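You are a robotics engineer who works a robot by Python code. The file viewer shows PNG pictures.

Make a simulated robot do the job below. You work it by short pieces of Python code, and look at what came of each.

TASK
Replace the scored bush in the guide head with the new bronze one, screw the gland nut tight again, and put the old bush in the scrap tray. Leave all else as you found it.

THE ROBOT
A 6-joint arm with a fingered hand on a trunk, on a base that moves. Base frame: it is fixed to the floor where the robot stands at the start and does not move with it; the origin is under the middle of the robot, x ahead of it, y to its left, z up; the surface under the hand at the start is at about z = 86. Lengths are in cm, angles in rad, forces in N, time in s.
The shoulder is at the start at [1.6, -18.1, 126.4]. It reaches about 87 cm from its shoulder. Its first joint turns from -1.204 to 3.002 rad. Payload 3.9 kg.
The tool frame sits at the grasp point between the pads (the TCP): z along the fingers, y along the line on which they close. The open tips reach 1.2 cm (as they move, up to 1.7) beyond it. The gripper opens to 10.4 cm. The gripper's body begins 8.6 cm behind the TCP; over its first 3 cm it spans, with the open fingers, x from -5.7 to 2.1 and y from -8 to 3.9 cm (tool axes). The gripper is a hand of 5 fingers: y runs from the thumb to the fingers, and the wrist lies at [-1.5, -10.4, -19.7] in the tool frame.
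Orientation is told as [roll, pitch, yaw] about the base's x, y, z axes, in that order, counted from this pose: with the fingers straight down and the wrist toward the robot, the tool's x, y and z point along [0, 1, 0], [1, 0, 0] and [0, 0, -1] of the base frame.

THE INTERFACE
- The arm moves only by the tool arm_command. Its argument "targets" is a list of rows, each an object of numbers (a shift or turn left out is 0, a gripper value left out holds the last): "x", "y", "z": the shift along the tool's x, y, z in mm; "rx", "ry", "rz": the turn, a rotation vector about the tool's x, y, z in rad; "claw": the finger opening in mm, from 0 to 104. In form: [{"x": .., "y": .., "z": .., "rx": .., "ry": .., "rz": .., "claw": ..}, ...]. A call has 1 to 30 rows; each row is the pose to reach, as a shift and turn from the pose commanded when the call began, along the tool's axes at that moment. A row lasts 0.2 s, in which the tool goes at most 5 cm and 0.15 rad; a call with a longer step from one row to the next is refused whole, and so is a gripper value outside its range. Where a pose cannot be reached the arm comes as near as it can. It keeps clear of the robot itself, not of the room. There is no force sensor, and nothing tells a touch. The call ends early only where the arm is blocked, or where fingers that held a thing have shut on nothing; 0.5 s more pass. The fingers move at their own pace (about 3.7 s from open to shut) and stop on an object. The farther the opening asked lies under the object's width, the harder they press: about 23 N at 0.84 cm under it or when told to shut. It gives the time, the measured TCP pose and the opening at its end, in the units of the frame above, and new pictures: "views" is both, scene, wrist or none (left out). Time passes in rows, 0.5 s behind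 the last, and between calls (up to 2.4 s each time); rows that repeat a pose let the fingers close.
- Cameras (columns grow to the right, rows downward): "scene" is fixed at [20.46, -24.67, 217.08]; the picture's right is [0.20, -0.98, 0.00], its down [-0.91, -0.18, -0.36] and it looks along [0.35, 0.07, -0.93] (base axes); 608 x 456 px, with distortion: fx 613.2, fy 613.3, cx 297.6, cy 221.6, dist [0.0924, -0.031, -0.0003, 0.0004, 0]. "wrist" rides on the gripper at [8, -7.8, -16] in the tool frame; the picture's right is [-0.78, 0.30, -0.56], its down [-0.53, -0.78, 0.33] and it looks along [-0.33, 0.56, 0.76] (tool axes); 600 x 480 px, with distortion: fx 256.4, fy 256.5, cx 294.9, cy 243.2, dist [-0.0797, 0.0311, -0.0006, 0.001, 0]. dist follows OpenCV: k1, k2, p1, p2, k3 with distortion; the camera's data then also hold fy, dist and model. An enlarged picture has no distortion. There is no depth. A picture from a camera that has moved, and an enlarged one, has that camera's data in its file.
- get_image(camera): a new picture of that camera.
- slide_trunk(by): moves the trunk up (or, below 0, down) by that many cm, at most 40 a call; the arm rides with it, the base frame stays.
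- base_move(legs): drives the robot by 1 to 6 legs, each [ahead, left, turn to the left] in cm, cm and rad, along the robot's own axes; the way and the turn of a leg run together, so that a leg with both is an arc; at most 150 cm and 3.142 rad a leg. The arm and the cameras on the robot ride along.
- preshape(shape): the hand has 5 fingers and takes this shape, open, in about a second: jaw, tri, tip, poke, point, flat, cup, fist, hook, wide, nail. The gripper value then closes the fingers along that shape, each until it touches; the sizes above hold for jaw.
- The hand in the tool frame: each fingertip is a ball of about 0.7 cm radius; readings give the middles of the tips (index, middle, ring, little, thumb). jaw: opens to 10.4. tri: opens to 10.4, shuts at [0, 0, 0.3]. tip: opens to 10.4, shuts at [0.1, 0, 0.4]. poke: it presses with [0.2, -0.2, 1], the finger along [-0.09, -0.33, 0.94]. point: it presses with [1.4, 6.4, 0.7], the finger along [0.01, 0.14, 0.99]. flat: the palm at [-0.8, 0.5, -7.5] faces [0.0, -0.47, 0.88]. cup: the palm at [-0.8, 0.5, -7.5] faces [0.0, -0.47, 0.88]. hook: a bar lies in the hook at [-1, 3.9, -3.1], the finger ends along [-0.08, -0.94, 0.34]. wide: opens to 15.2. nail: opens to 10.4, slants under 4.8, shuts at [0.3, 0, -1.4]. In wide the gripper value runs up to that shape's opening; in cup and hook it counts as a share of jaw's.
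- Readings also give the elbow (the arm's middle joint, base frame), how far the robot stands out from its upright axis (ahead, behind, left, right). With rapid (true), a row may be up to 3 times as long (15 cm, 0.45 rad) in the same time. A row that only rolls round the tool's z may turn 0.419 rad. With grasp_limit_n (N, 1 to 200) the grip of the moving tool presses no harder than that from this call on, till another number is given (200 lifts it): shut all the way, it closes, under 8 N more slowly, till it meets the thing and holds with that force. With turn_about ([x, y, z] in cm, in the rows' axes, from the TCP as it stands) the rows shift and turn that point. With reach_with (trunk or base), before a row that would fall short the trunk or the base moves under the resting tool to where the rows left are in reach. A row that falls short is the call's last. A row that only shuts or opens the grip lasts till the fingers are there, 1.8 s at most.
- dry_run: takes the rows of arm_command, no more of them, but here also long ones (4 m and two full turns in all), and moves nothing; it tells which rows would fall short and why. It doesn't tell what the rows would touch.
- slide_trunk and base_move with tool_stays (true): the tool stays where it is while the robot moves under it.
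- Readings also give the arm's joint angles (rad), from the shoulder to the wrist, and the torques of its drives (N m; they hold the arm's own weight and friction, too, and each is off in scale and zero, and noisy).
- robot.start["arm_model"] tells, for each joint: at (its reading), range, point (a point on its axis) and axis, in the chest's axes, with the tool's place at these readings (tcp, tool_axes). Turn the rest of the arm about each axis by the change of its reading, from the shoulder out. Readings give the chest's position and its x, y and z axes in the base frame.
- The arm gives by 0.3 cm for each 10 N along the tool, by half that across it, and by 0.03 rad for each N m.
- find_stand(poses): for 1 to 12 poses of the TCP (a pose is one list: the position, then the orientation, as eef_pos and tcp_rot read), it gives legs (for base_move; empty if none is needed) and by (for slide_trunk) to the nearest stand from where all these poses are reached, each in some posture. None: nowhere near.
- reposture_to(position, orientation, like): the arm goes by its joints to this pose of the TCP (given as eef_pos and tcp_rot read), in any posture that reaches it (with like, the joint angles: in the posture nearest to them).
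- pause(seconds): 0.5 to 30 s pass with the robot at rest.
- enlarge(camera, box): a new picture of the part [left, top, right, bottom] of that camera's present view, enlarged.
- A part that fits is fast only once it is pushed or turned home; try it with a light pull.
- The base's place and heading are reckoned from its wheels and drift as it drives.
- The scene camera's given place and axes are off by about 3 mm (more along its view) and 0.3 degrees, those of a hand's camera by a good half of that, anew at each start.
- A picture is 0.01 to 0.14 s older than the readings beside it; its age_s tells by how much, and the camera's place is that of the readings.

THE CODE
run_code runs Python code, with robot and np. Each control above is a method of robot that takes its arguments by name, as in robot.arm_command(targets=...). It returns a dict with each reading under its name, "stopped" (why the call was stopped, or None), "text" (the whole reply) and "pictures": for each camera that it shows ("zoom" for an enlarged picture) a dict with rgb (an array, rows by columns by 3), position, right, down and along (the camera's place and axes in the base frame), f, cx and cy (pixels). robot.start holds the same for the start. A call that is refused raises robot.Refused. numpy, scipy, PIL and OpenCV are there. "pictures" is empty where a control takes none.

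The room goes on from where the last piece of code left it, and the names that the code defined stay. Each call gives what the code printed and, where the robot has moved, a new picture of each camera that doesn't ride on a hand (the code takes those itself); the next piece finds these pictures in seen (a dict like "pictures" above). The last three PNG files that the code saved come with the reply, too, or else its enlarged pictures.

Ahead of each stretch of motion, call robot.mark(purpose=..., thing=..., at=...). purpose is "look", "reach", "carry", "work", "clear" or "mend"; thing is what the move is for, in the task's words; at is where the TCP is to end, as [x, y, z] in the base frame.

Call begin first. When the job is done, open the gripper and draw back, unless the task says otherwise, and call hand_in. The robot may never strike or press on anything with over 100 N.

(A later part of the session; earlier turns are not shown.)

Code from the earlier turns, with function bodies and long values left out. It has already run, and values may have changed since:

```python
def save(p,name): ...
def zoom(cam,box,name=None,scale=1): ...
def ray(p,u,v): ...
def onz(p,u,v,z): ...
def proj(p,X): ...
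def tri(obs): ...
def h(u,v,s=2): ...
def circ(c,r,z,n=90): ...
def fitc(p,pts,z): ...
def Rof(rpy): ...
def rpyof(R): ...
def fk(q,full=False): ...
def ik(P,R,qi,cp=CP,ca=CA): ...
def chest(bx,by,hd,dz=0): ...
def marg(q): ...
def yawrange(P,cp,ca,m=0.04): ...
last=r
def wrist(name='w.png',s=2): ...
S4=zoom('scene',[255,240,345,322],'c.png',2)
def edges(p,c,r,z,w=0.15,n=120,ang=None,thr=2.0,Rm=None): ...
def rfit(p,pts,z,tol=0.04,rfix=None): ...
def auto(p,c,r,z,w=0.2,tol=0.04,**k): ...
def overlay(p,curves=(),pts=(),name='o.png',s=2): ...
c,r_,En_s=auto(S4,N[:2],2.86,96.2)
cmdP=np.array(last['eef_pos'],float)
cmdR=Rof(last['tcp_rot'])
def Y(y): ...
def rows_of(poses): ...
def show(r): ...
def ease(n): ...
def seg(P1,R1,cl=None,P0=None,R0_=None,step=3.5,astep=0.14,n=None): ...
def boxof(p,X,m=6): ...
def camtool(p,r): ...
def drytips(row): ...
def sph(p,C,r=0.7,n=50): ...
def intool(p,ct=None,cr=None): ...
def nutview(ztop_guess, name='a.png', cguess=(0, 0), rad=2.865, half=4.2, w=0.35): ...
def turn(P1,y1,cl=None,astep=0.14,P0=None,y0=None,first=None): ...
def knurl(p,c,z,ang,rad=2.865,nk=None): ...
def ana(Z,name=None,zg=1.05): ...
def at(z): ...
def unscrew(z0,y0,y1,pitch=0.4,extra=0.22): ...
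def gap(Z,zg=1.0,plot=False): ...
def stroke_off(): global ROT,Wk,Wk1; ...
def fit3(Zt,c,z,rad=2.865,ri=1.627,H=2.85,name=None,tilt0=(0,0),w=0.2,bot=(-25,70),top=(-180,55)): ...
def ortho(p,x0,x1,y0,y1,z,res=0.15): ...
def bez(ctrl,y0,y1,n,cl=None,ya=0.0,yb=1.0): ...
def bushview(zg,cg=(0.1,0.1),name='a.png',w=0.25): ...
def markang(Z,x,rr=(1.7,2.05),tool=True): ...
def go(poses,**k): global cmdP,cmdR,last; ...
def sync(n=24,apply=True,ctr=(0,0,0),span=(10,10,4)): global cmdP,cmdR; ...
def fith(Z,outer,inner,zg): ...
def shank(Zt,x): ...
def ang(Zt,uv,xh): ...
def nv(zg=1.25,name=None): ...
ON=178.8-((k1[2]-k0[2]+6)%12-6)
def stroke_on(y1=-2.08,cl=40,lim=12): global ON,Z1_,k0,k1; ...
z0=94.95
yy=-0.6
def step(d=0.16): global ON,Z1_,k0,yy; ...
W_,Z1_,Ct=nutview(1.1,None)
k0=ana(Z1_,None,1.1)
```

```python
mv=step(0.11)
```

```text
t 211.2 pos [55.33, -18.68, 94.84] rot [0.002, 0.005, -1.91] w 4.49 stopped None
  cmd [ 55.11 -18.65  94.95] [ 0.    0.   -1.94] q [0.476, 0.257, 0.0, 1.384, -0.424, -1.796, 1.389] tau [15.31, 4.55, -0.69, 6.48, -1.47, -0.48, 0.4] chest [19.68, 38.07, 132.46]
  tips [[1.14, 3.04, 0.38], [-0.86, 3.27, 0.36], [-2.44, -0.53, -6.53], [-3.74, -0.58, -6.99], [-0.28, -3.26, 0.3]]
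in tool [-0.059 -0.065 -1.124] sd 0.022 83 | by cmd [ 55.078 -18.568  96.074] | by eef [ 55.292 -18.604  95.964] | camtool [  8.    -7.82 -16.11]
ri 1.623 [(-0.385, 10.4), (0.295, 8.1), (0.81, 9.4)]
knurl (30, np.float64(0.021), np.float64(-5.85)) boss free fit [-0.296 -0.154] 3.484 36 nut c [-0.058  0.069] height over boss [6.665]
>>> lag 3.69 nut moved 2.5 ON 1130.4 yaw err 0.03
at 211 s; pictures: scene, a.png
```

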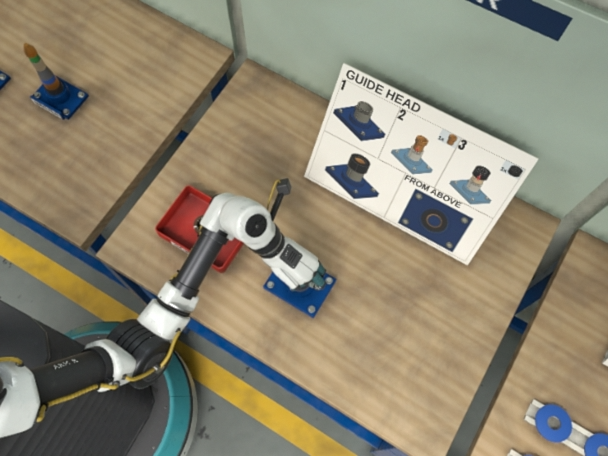

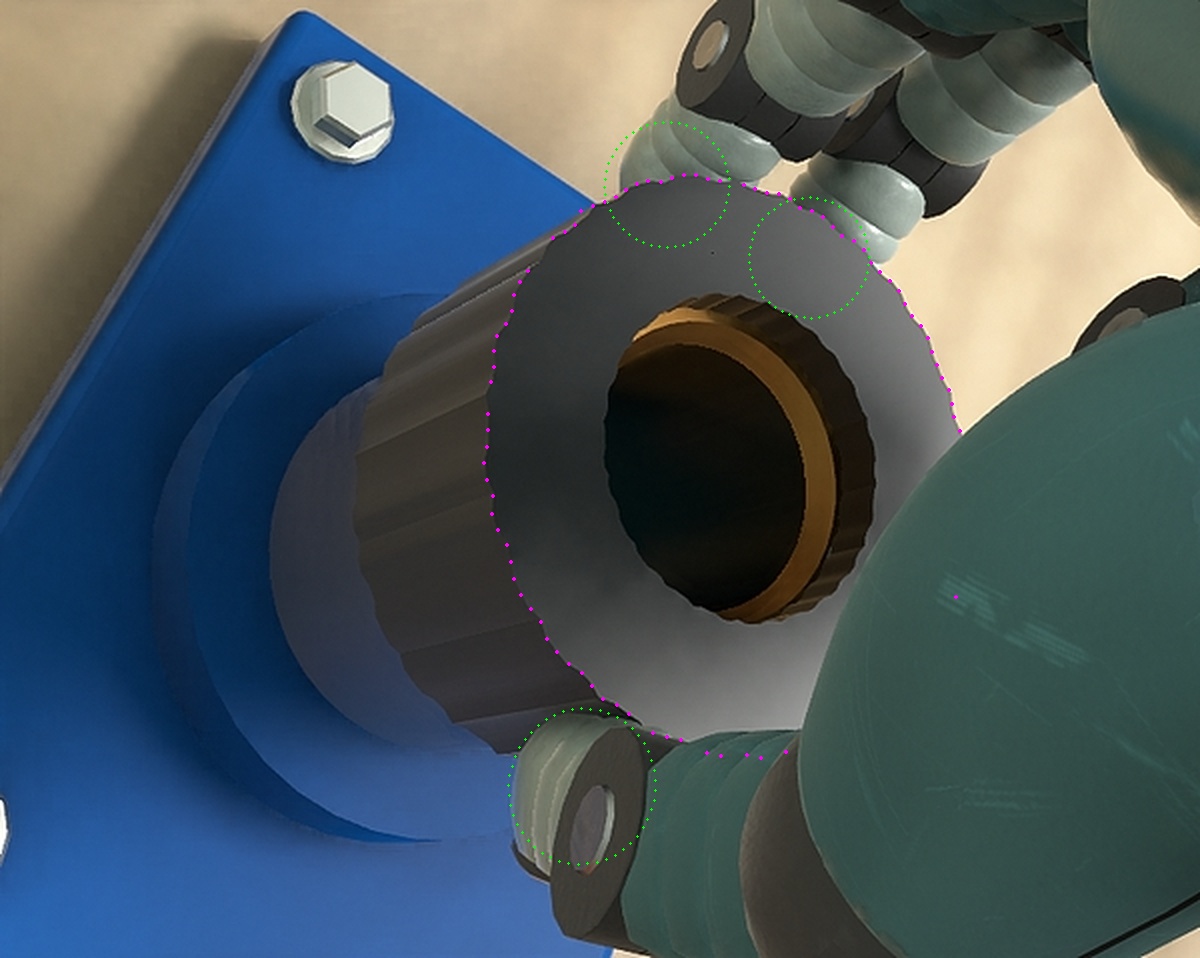

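```python
END=np.array([62.0,-9.0,109.0])
robot.mark(purpose='clear',thing='gland nut',at=END.tolist())
yb=last['tcp_rot'][2]
r=go([(cmdP,cmdR,78)])
W_,Z1_,Ct=nutview(1.1,None);gap(Z1_,1.1);k1=ana(Z1_,None,1.1)
print('nut moved on release (cw +)',np.degrees(yb-r['tcp_rot'][2])-((k1[2]-k0[2]+6)%12-6))
ps=[(at(96.0),Y(-1.9),None),(at(98.0),Y(-1.8),90)]
ps+=bez([at(98),at(102),END],-1.8,-1.0,7,cl=100)
d=robot.dry_run(targets=rows_of(ps))['text'];print(d)
if d.startswith('every'):
    r=go(ps)
    S9=zoom('scene',[255,240,345,322],'a.png',2)
    c,r_,E=auto(S9,(55.41,-18.09),2.865,96.1);print('nut now',c,r_,'at start',fitc(S4,En_s,96.1))
    zoom('scene',[145,170,265,280],'b.png',1.5);wrist('c.png')
```

```text
t 212.8 pos [55.1, -18.79, 94.95] rot [-0.001, 0.007, -1.937] w 7.73 stopped None
  cmd [ 55.11 -18.65  94.95] [ 0.    0.   -1.94] q [0.485, 0.255, 0.0, 1.37, -0.431, -1.808, 1.41] tau [17.41, 2.97, -0.69, 7.58, -0.9, 0.27, -0.18] chest [19.48, 38.03, 132.38]
  tips [[0.88, 4.66, 0.45], [-0.88, 4.58, 0.34], [-2.48, -0.69, -5.67], [-3.61, -0.83, -6.19], [0.0, -4.7, 0.31]]
in tool [ 0.065 -0.154 -1.143] sd 0.019 82 | by cmd [ 55.226 -18.53   96.093] | by eef [ 55.214 -18.677  96.094] | camtool [  7.98  -8.01 -16.07]
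ri 1.622 [(-0.385, 8.5), (0.305, 7.6), (0.825, 8.6)]
knurl (30, np.float64(0.0197), np.float64(-3.78)) boss free fit [-0.15  -0.054] 3.472 37 nut c [0.065 0.154] height over boss [6.694]
nut moved on release (cw +) -0.5230139531467699
every row is in reach
fingertips at the last pose, as now bent (base frame): [[65.2, -12.4, 108.6], [63.7, -13.4, 108.6], [59.5, -9.8, 114.6], [58.5, -10.3, 115.2], [59.5, -5.1, 108.7]]
t 215.0 pos [62.0, -9.16, 108.95] rot [-0.003, -0.002, -1.001] w 9.91 stopped None
  cmd [ 62.  -9. 109.] [ 0.  0. -1.] q [0.588, 0.119, 0.0, 1.812, -0.3, -1.861, 0.496] tau [18.1, 1.01, -0.41, 6.33, -0.51, 0.58, -0.21] chest [19.57, 38.07, 132.52]
  tips [[0.9, 5.47, 0.37], [-0.9, 5.69, 0.37], [-2.48, -0.78, -5.5], [-3.61, -0.83, -6.19], [-0.07, -5.76, 0.24]]
nut now [ 55.41604682 -18.08890577] 2.867560556595595 at start (array([ 55.408, -18.087]), np.float64(2.868), np.float64(0.019))
at 215 s; pictures: scene, a.png, b.png, c.png
```

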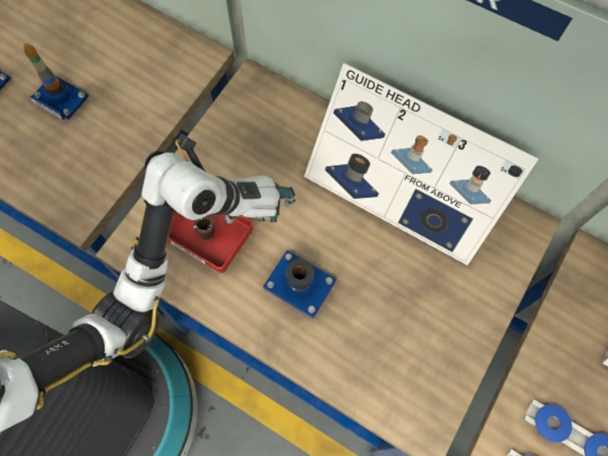

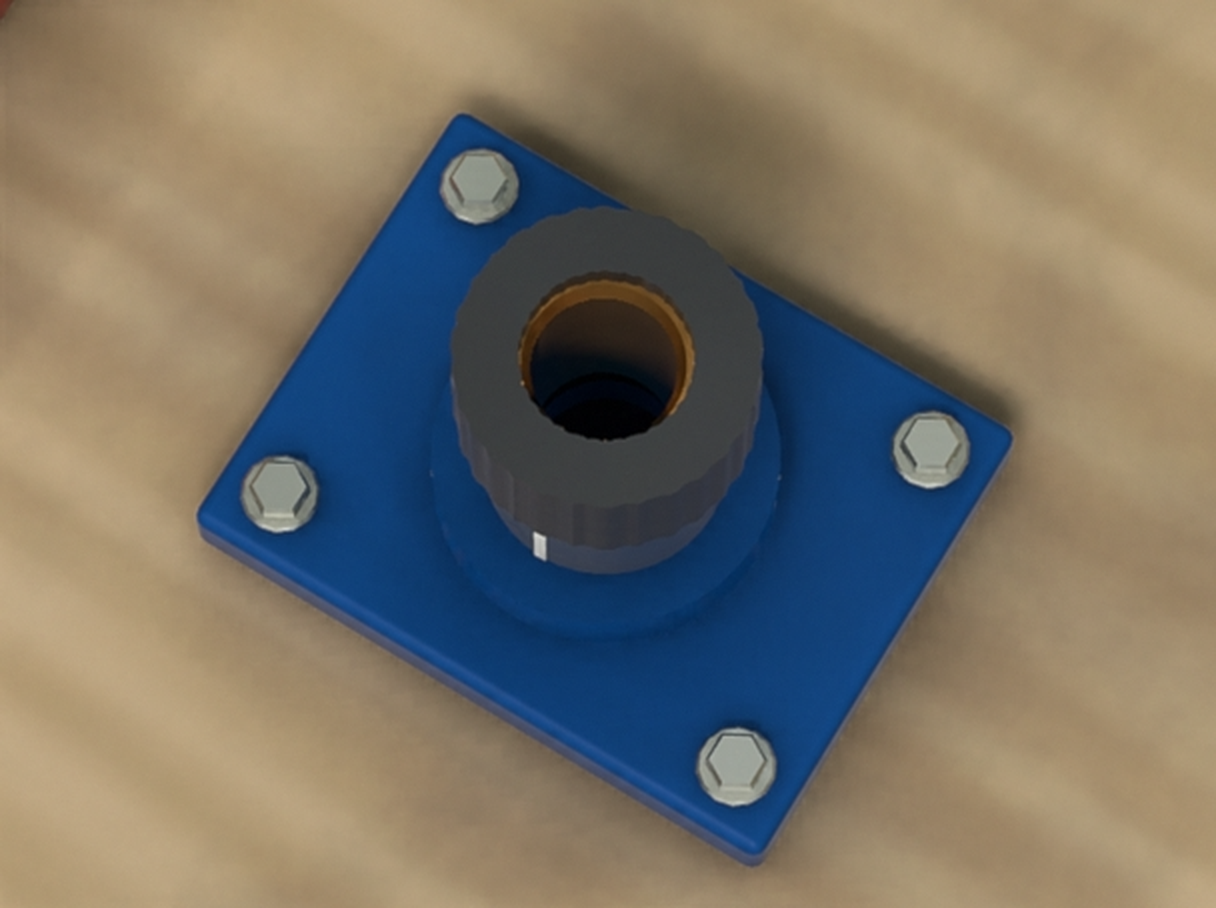

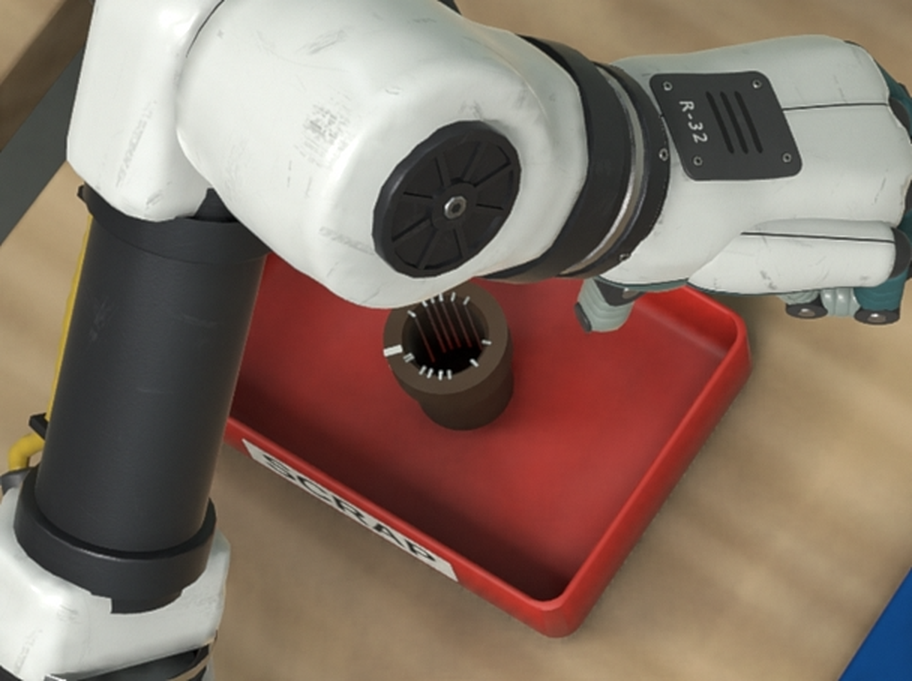

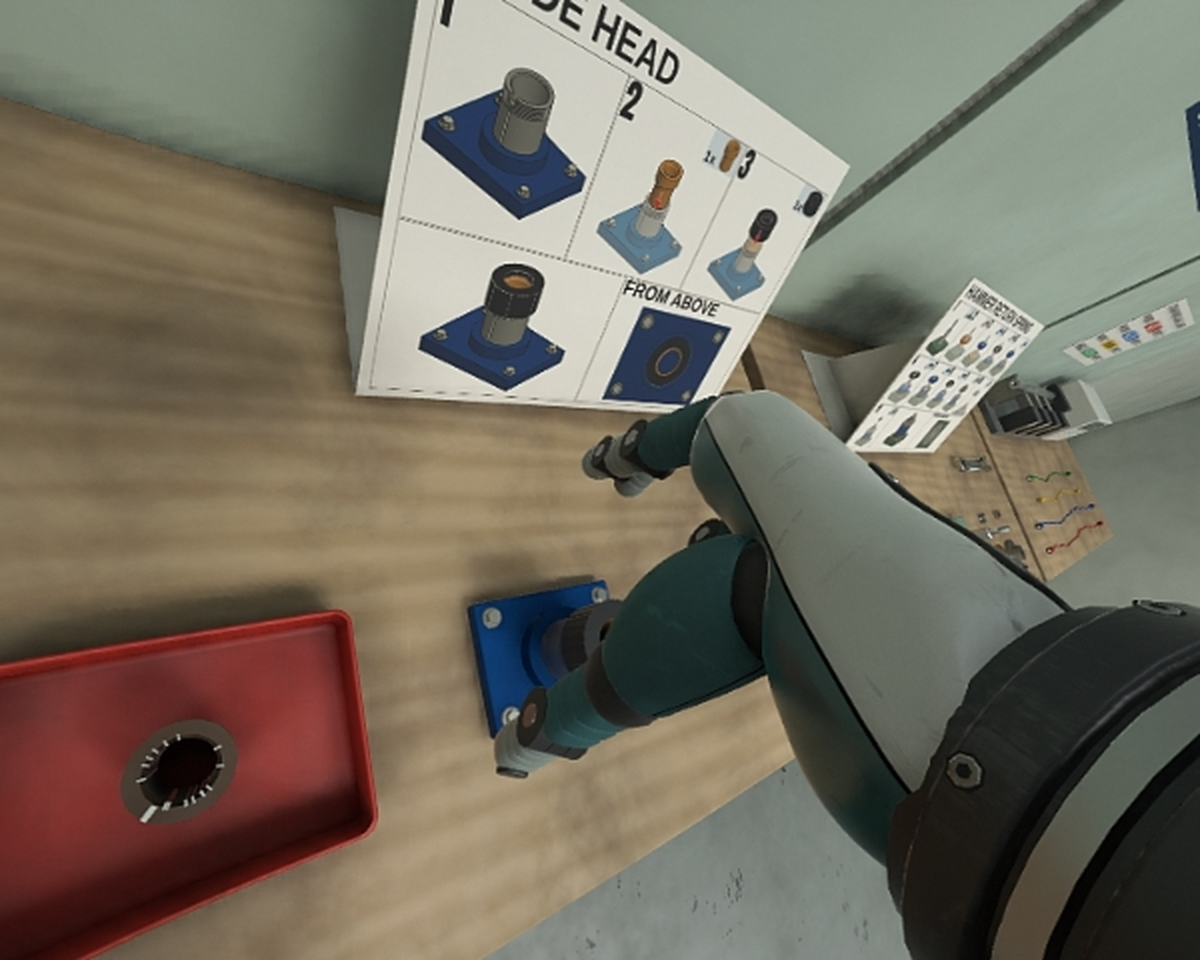

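Request:
hand_in()

```text
Handed in.
```

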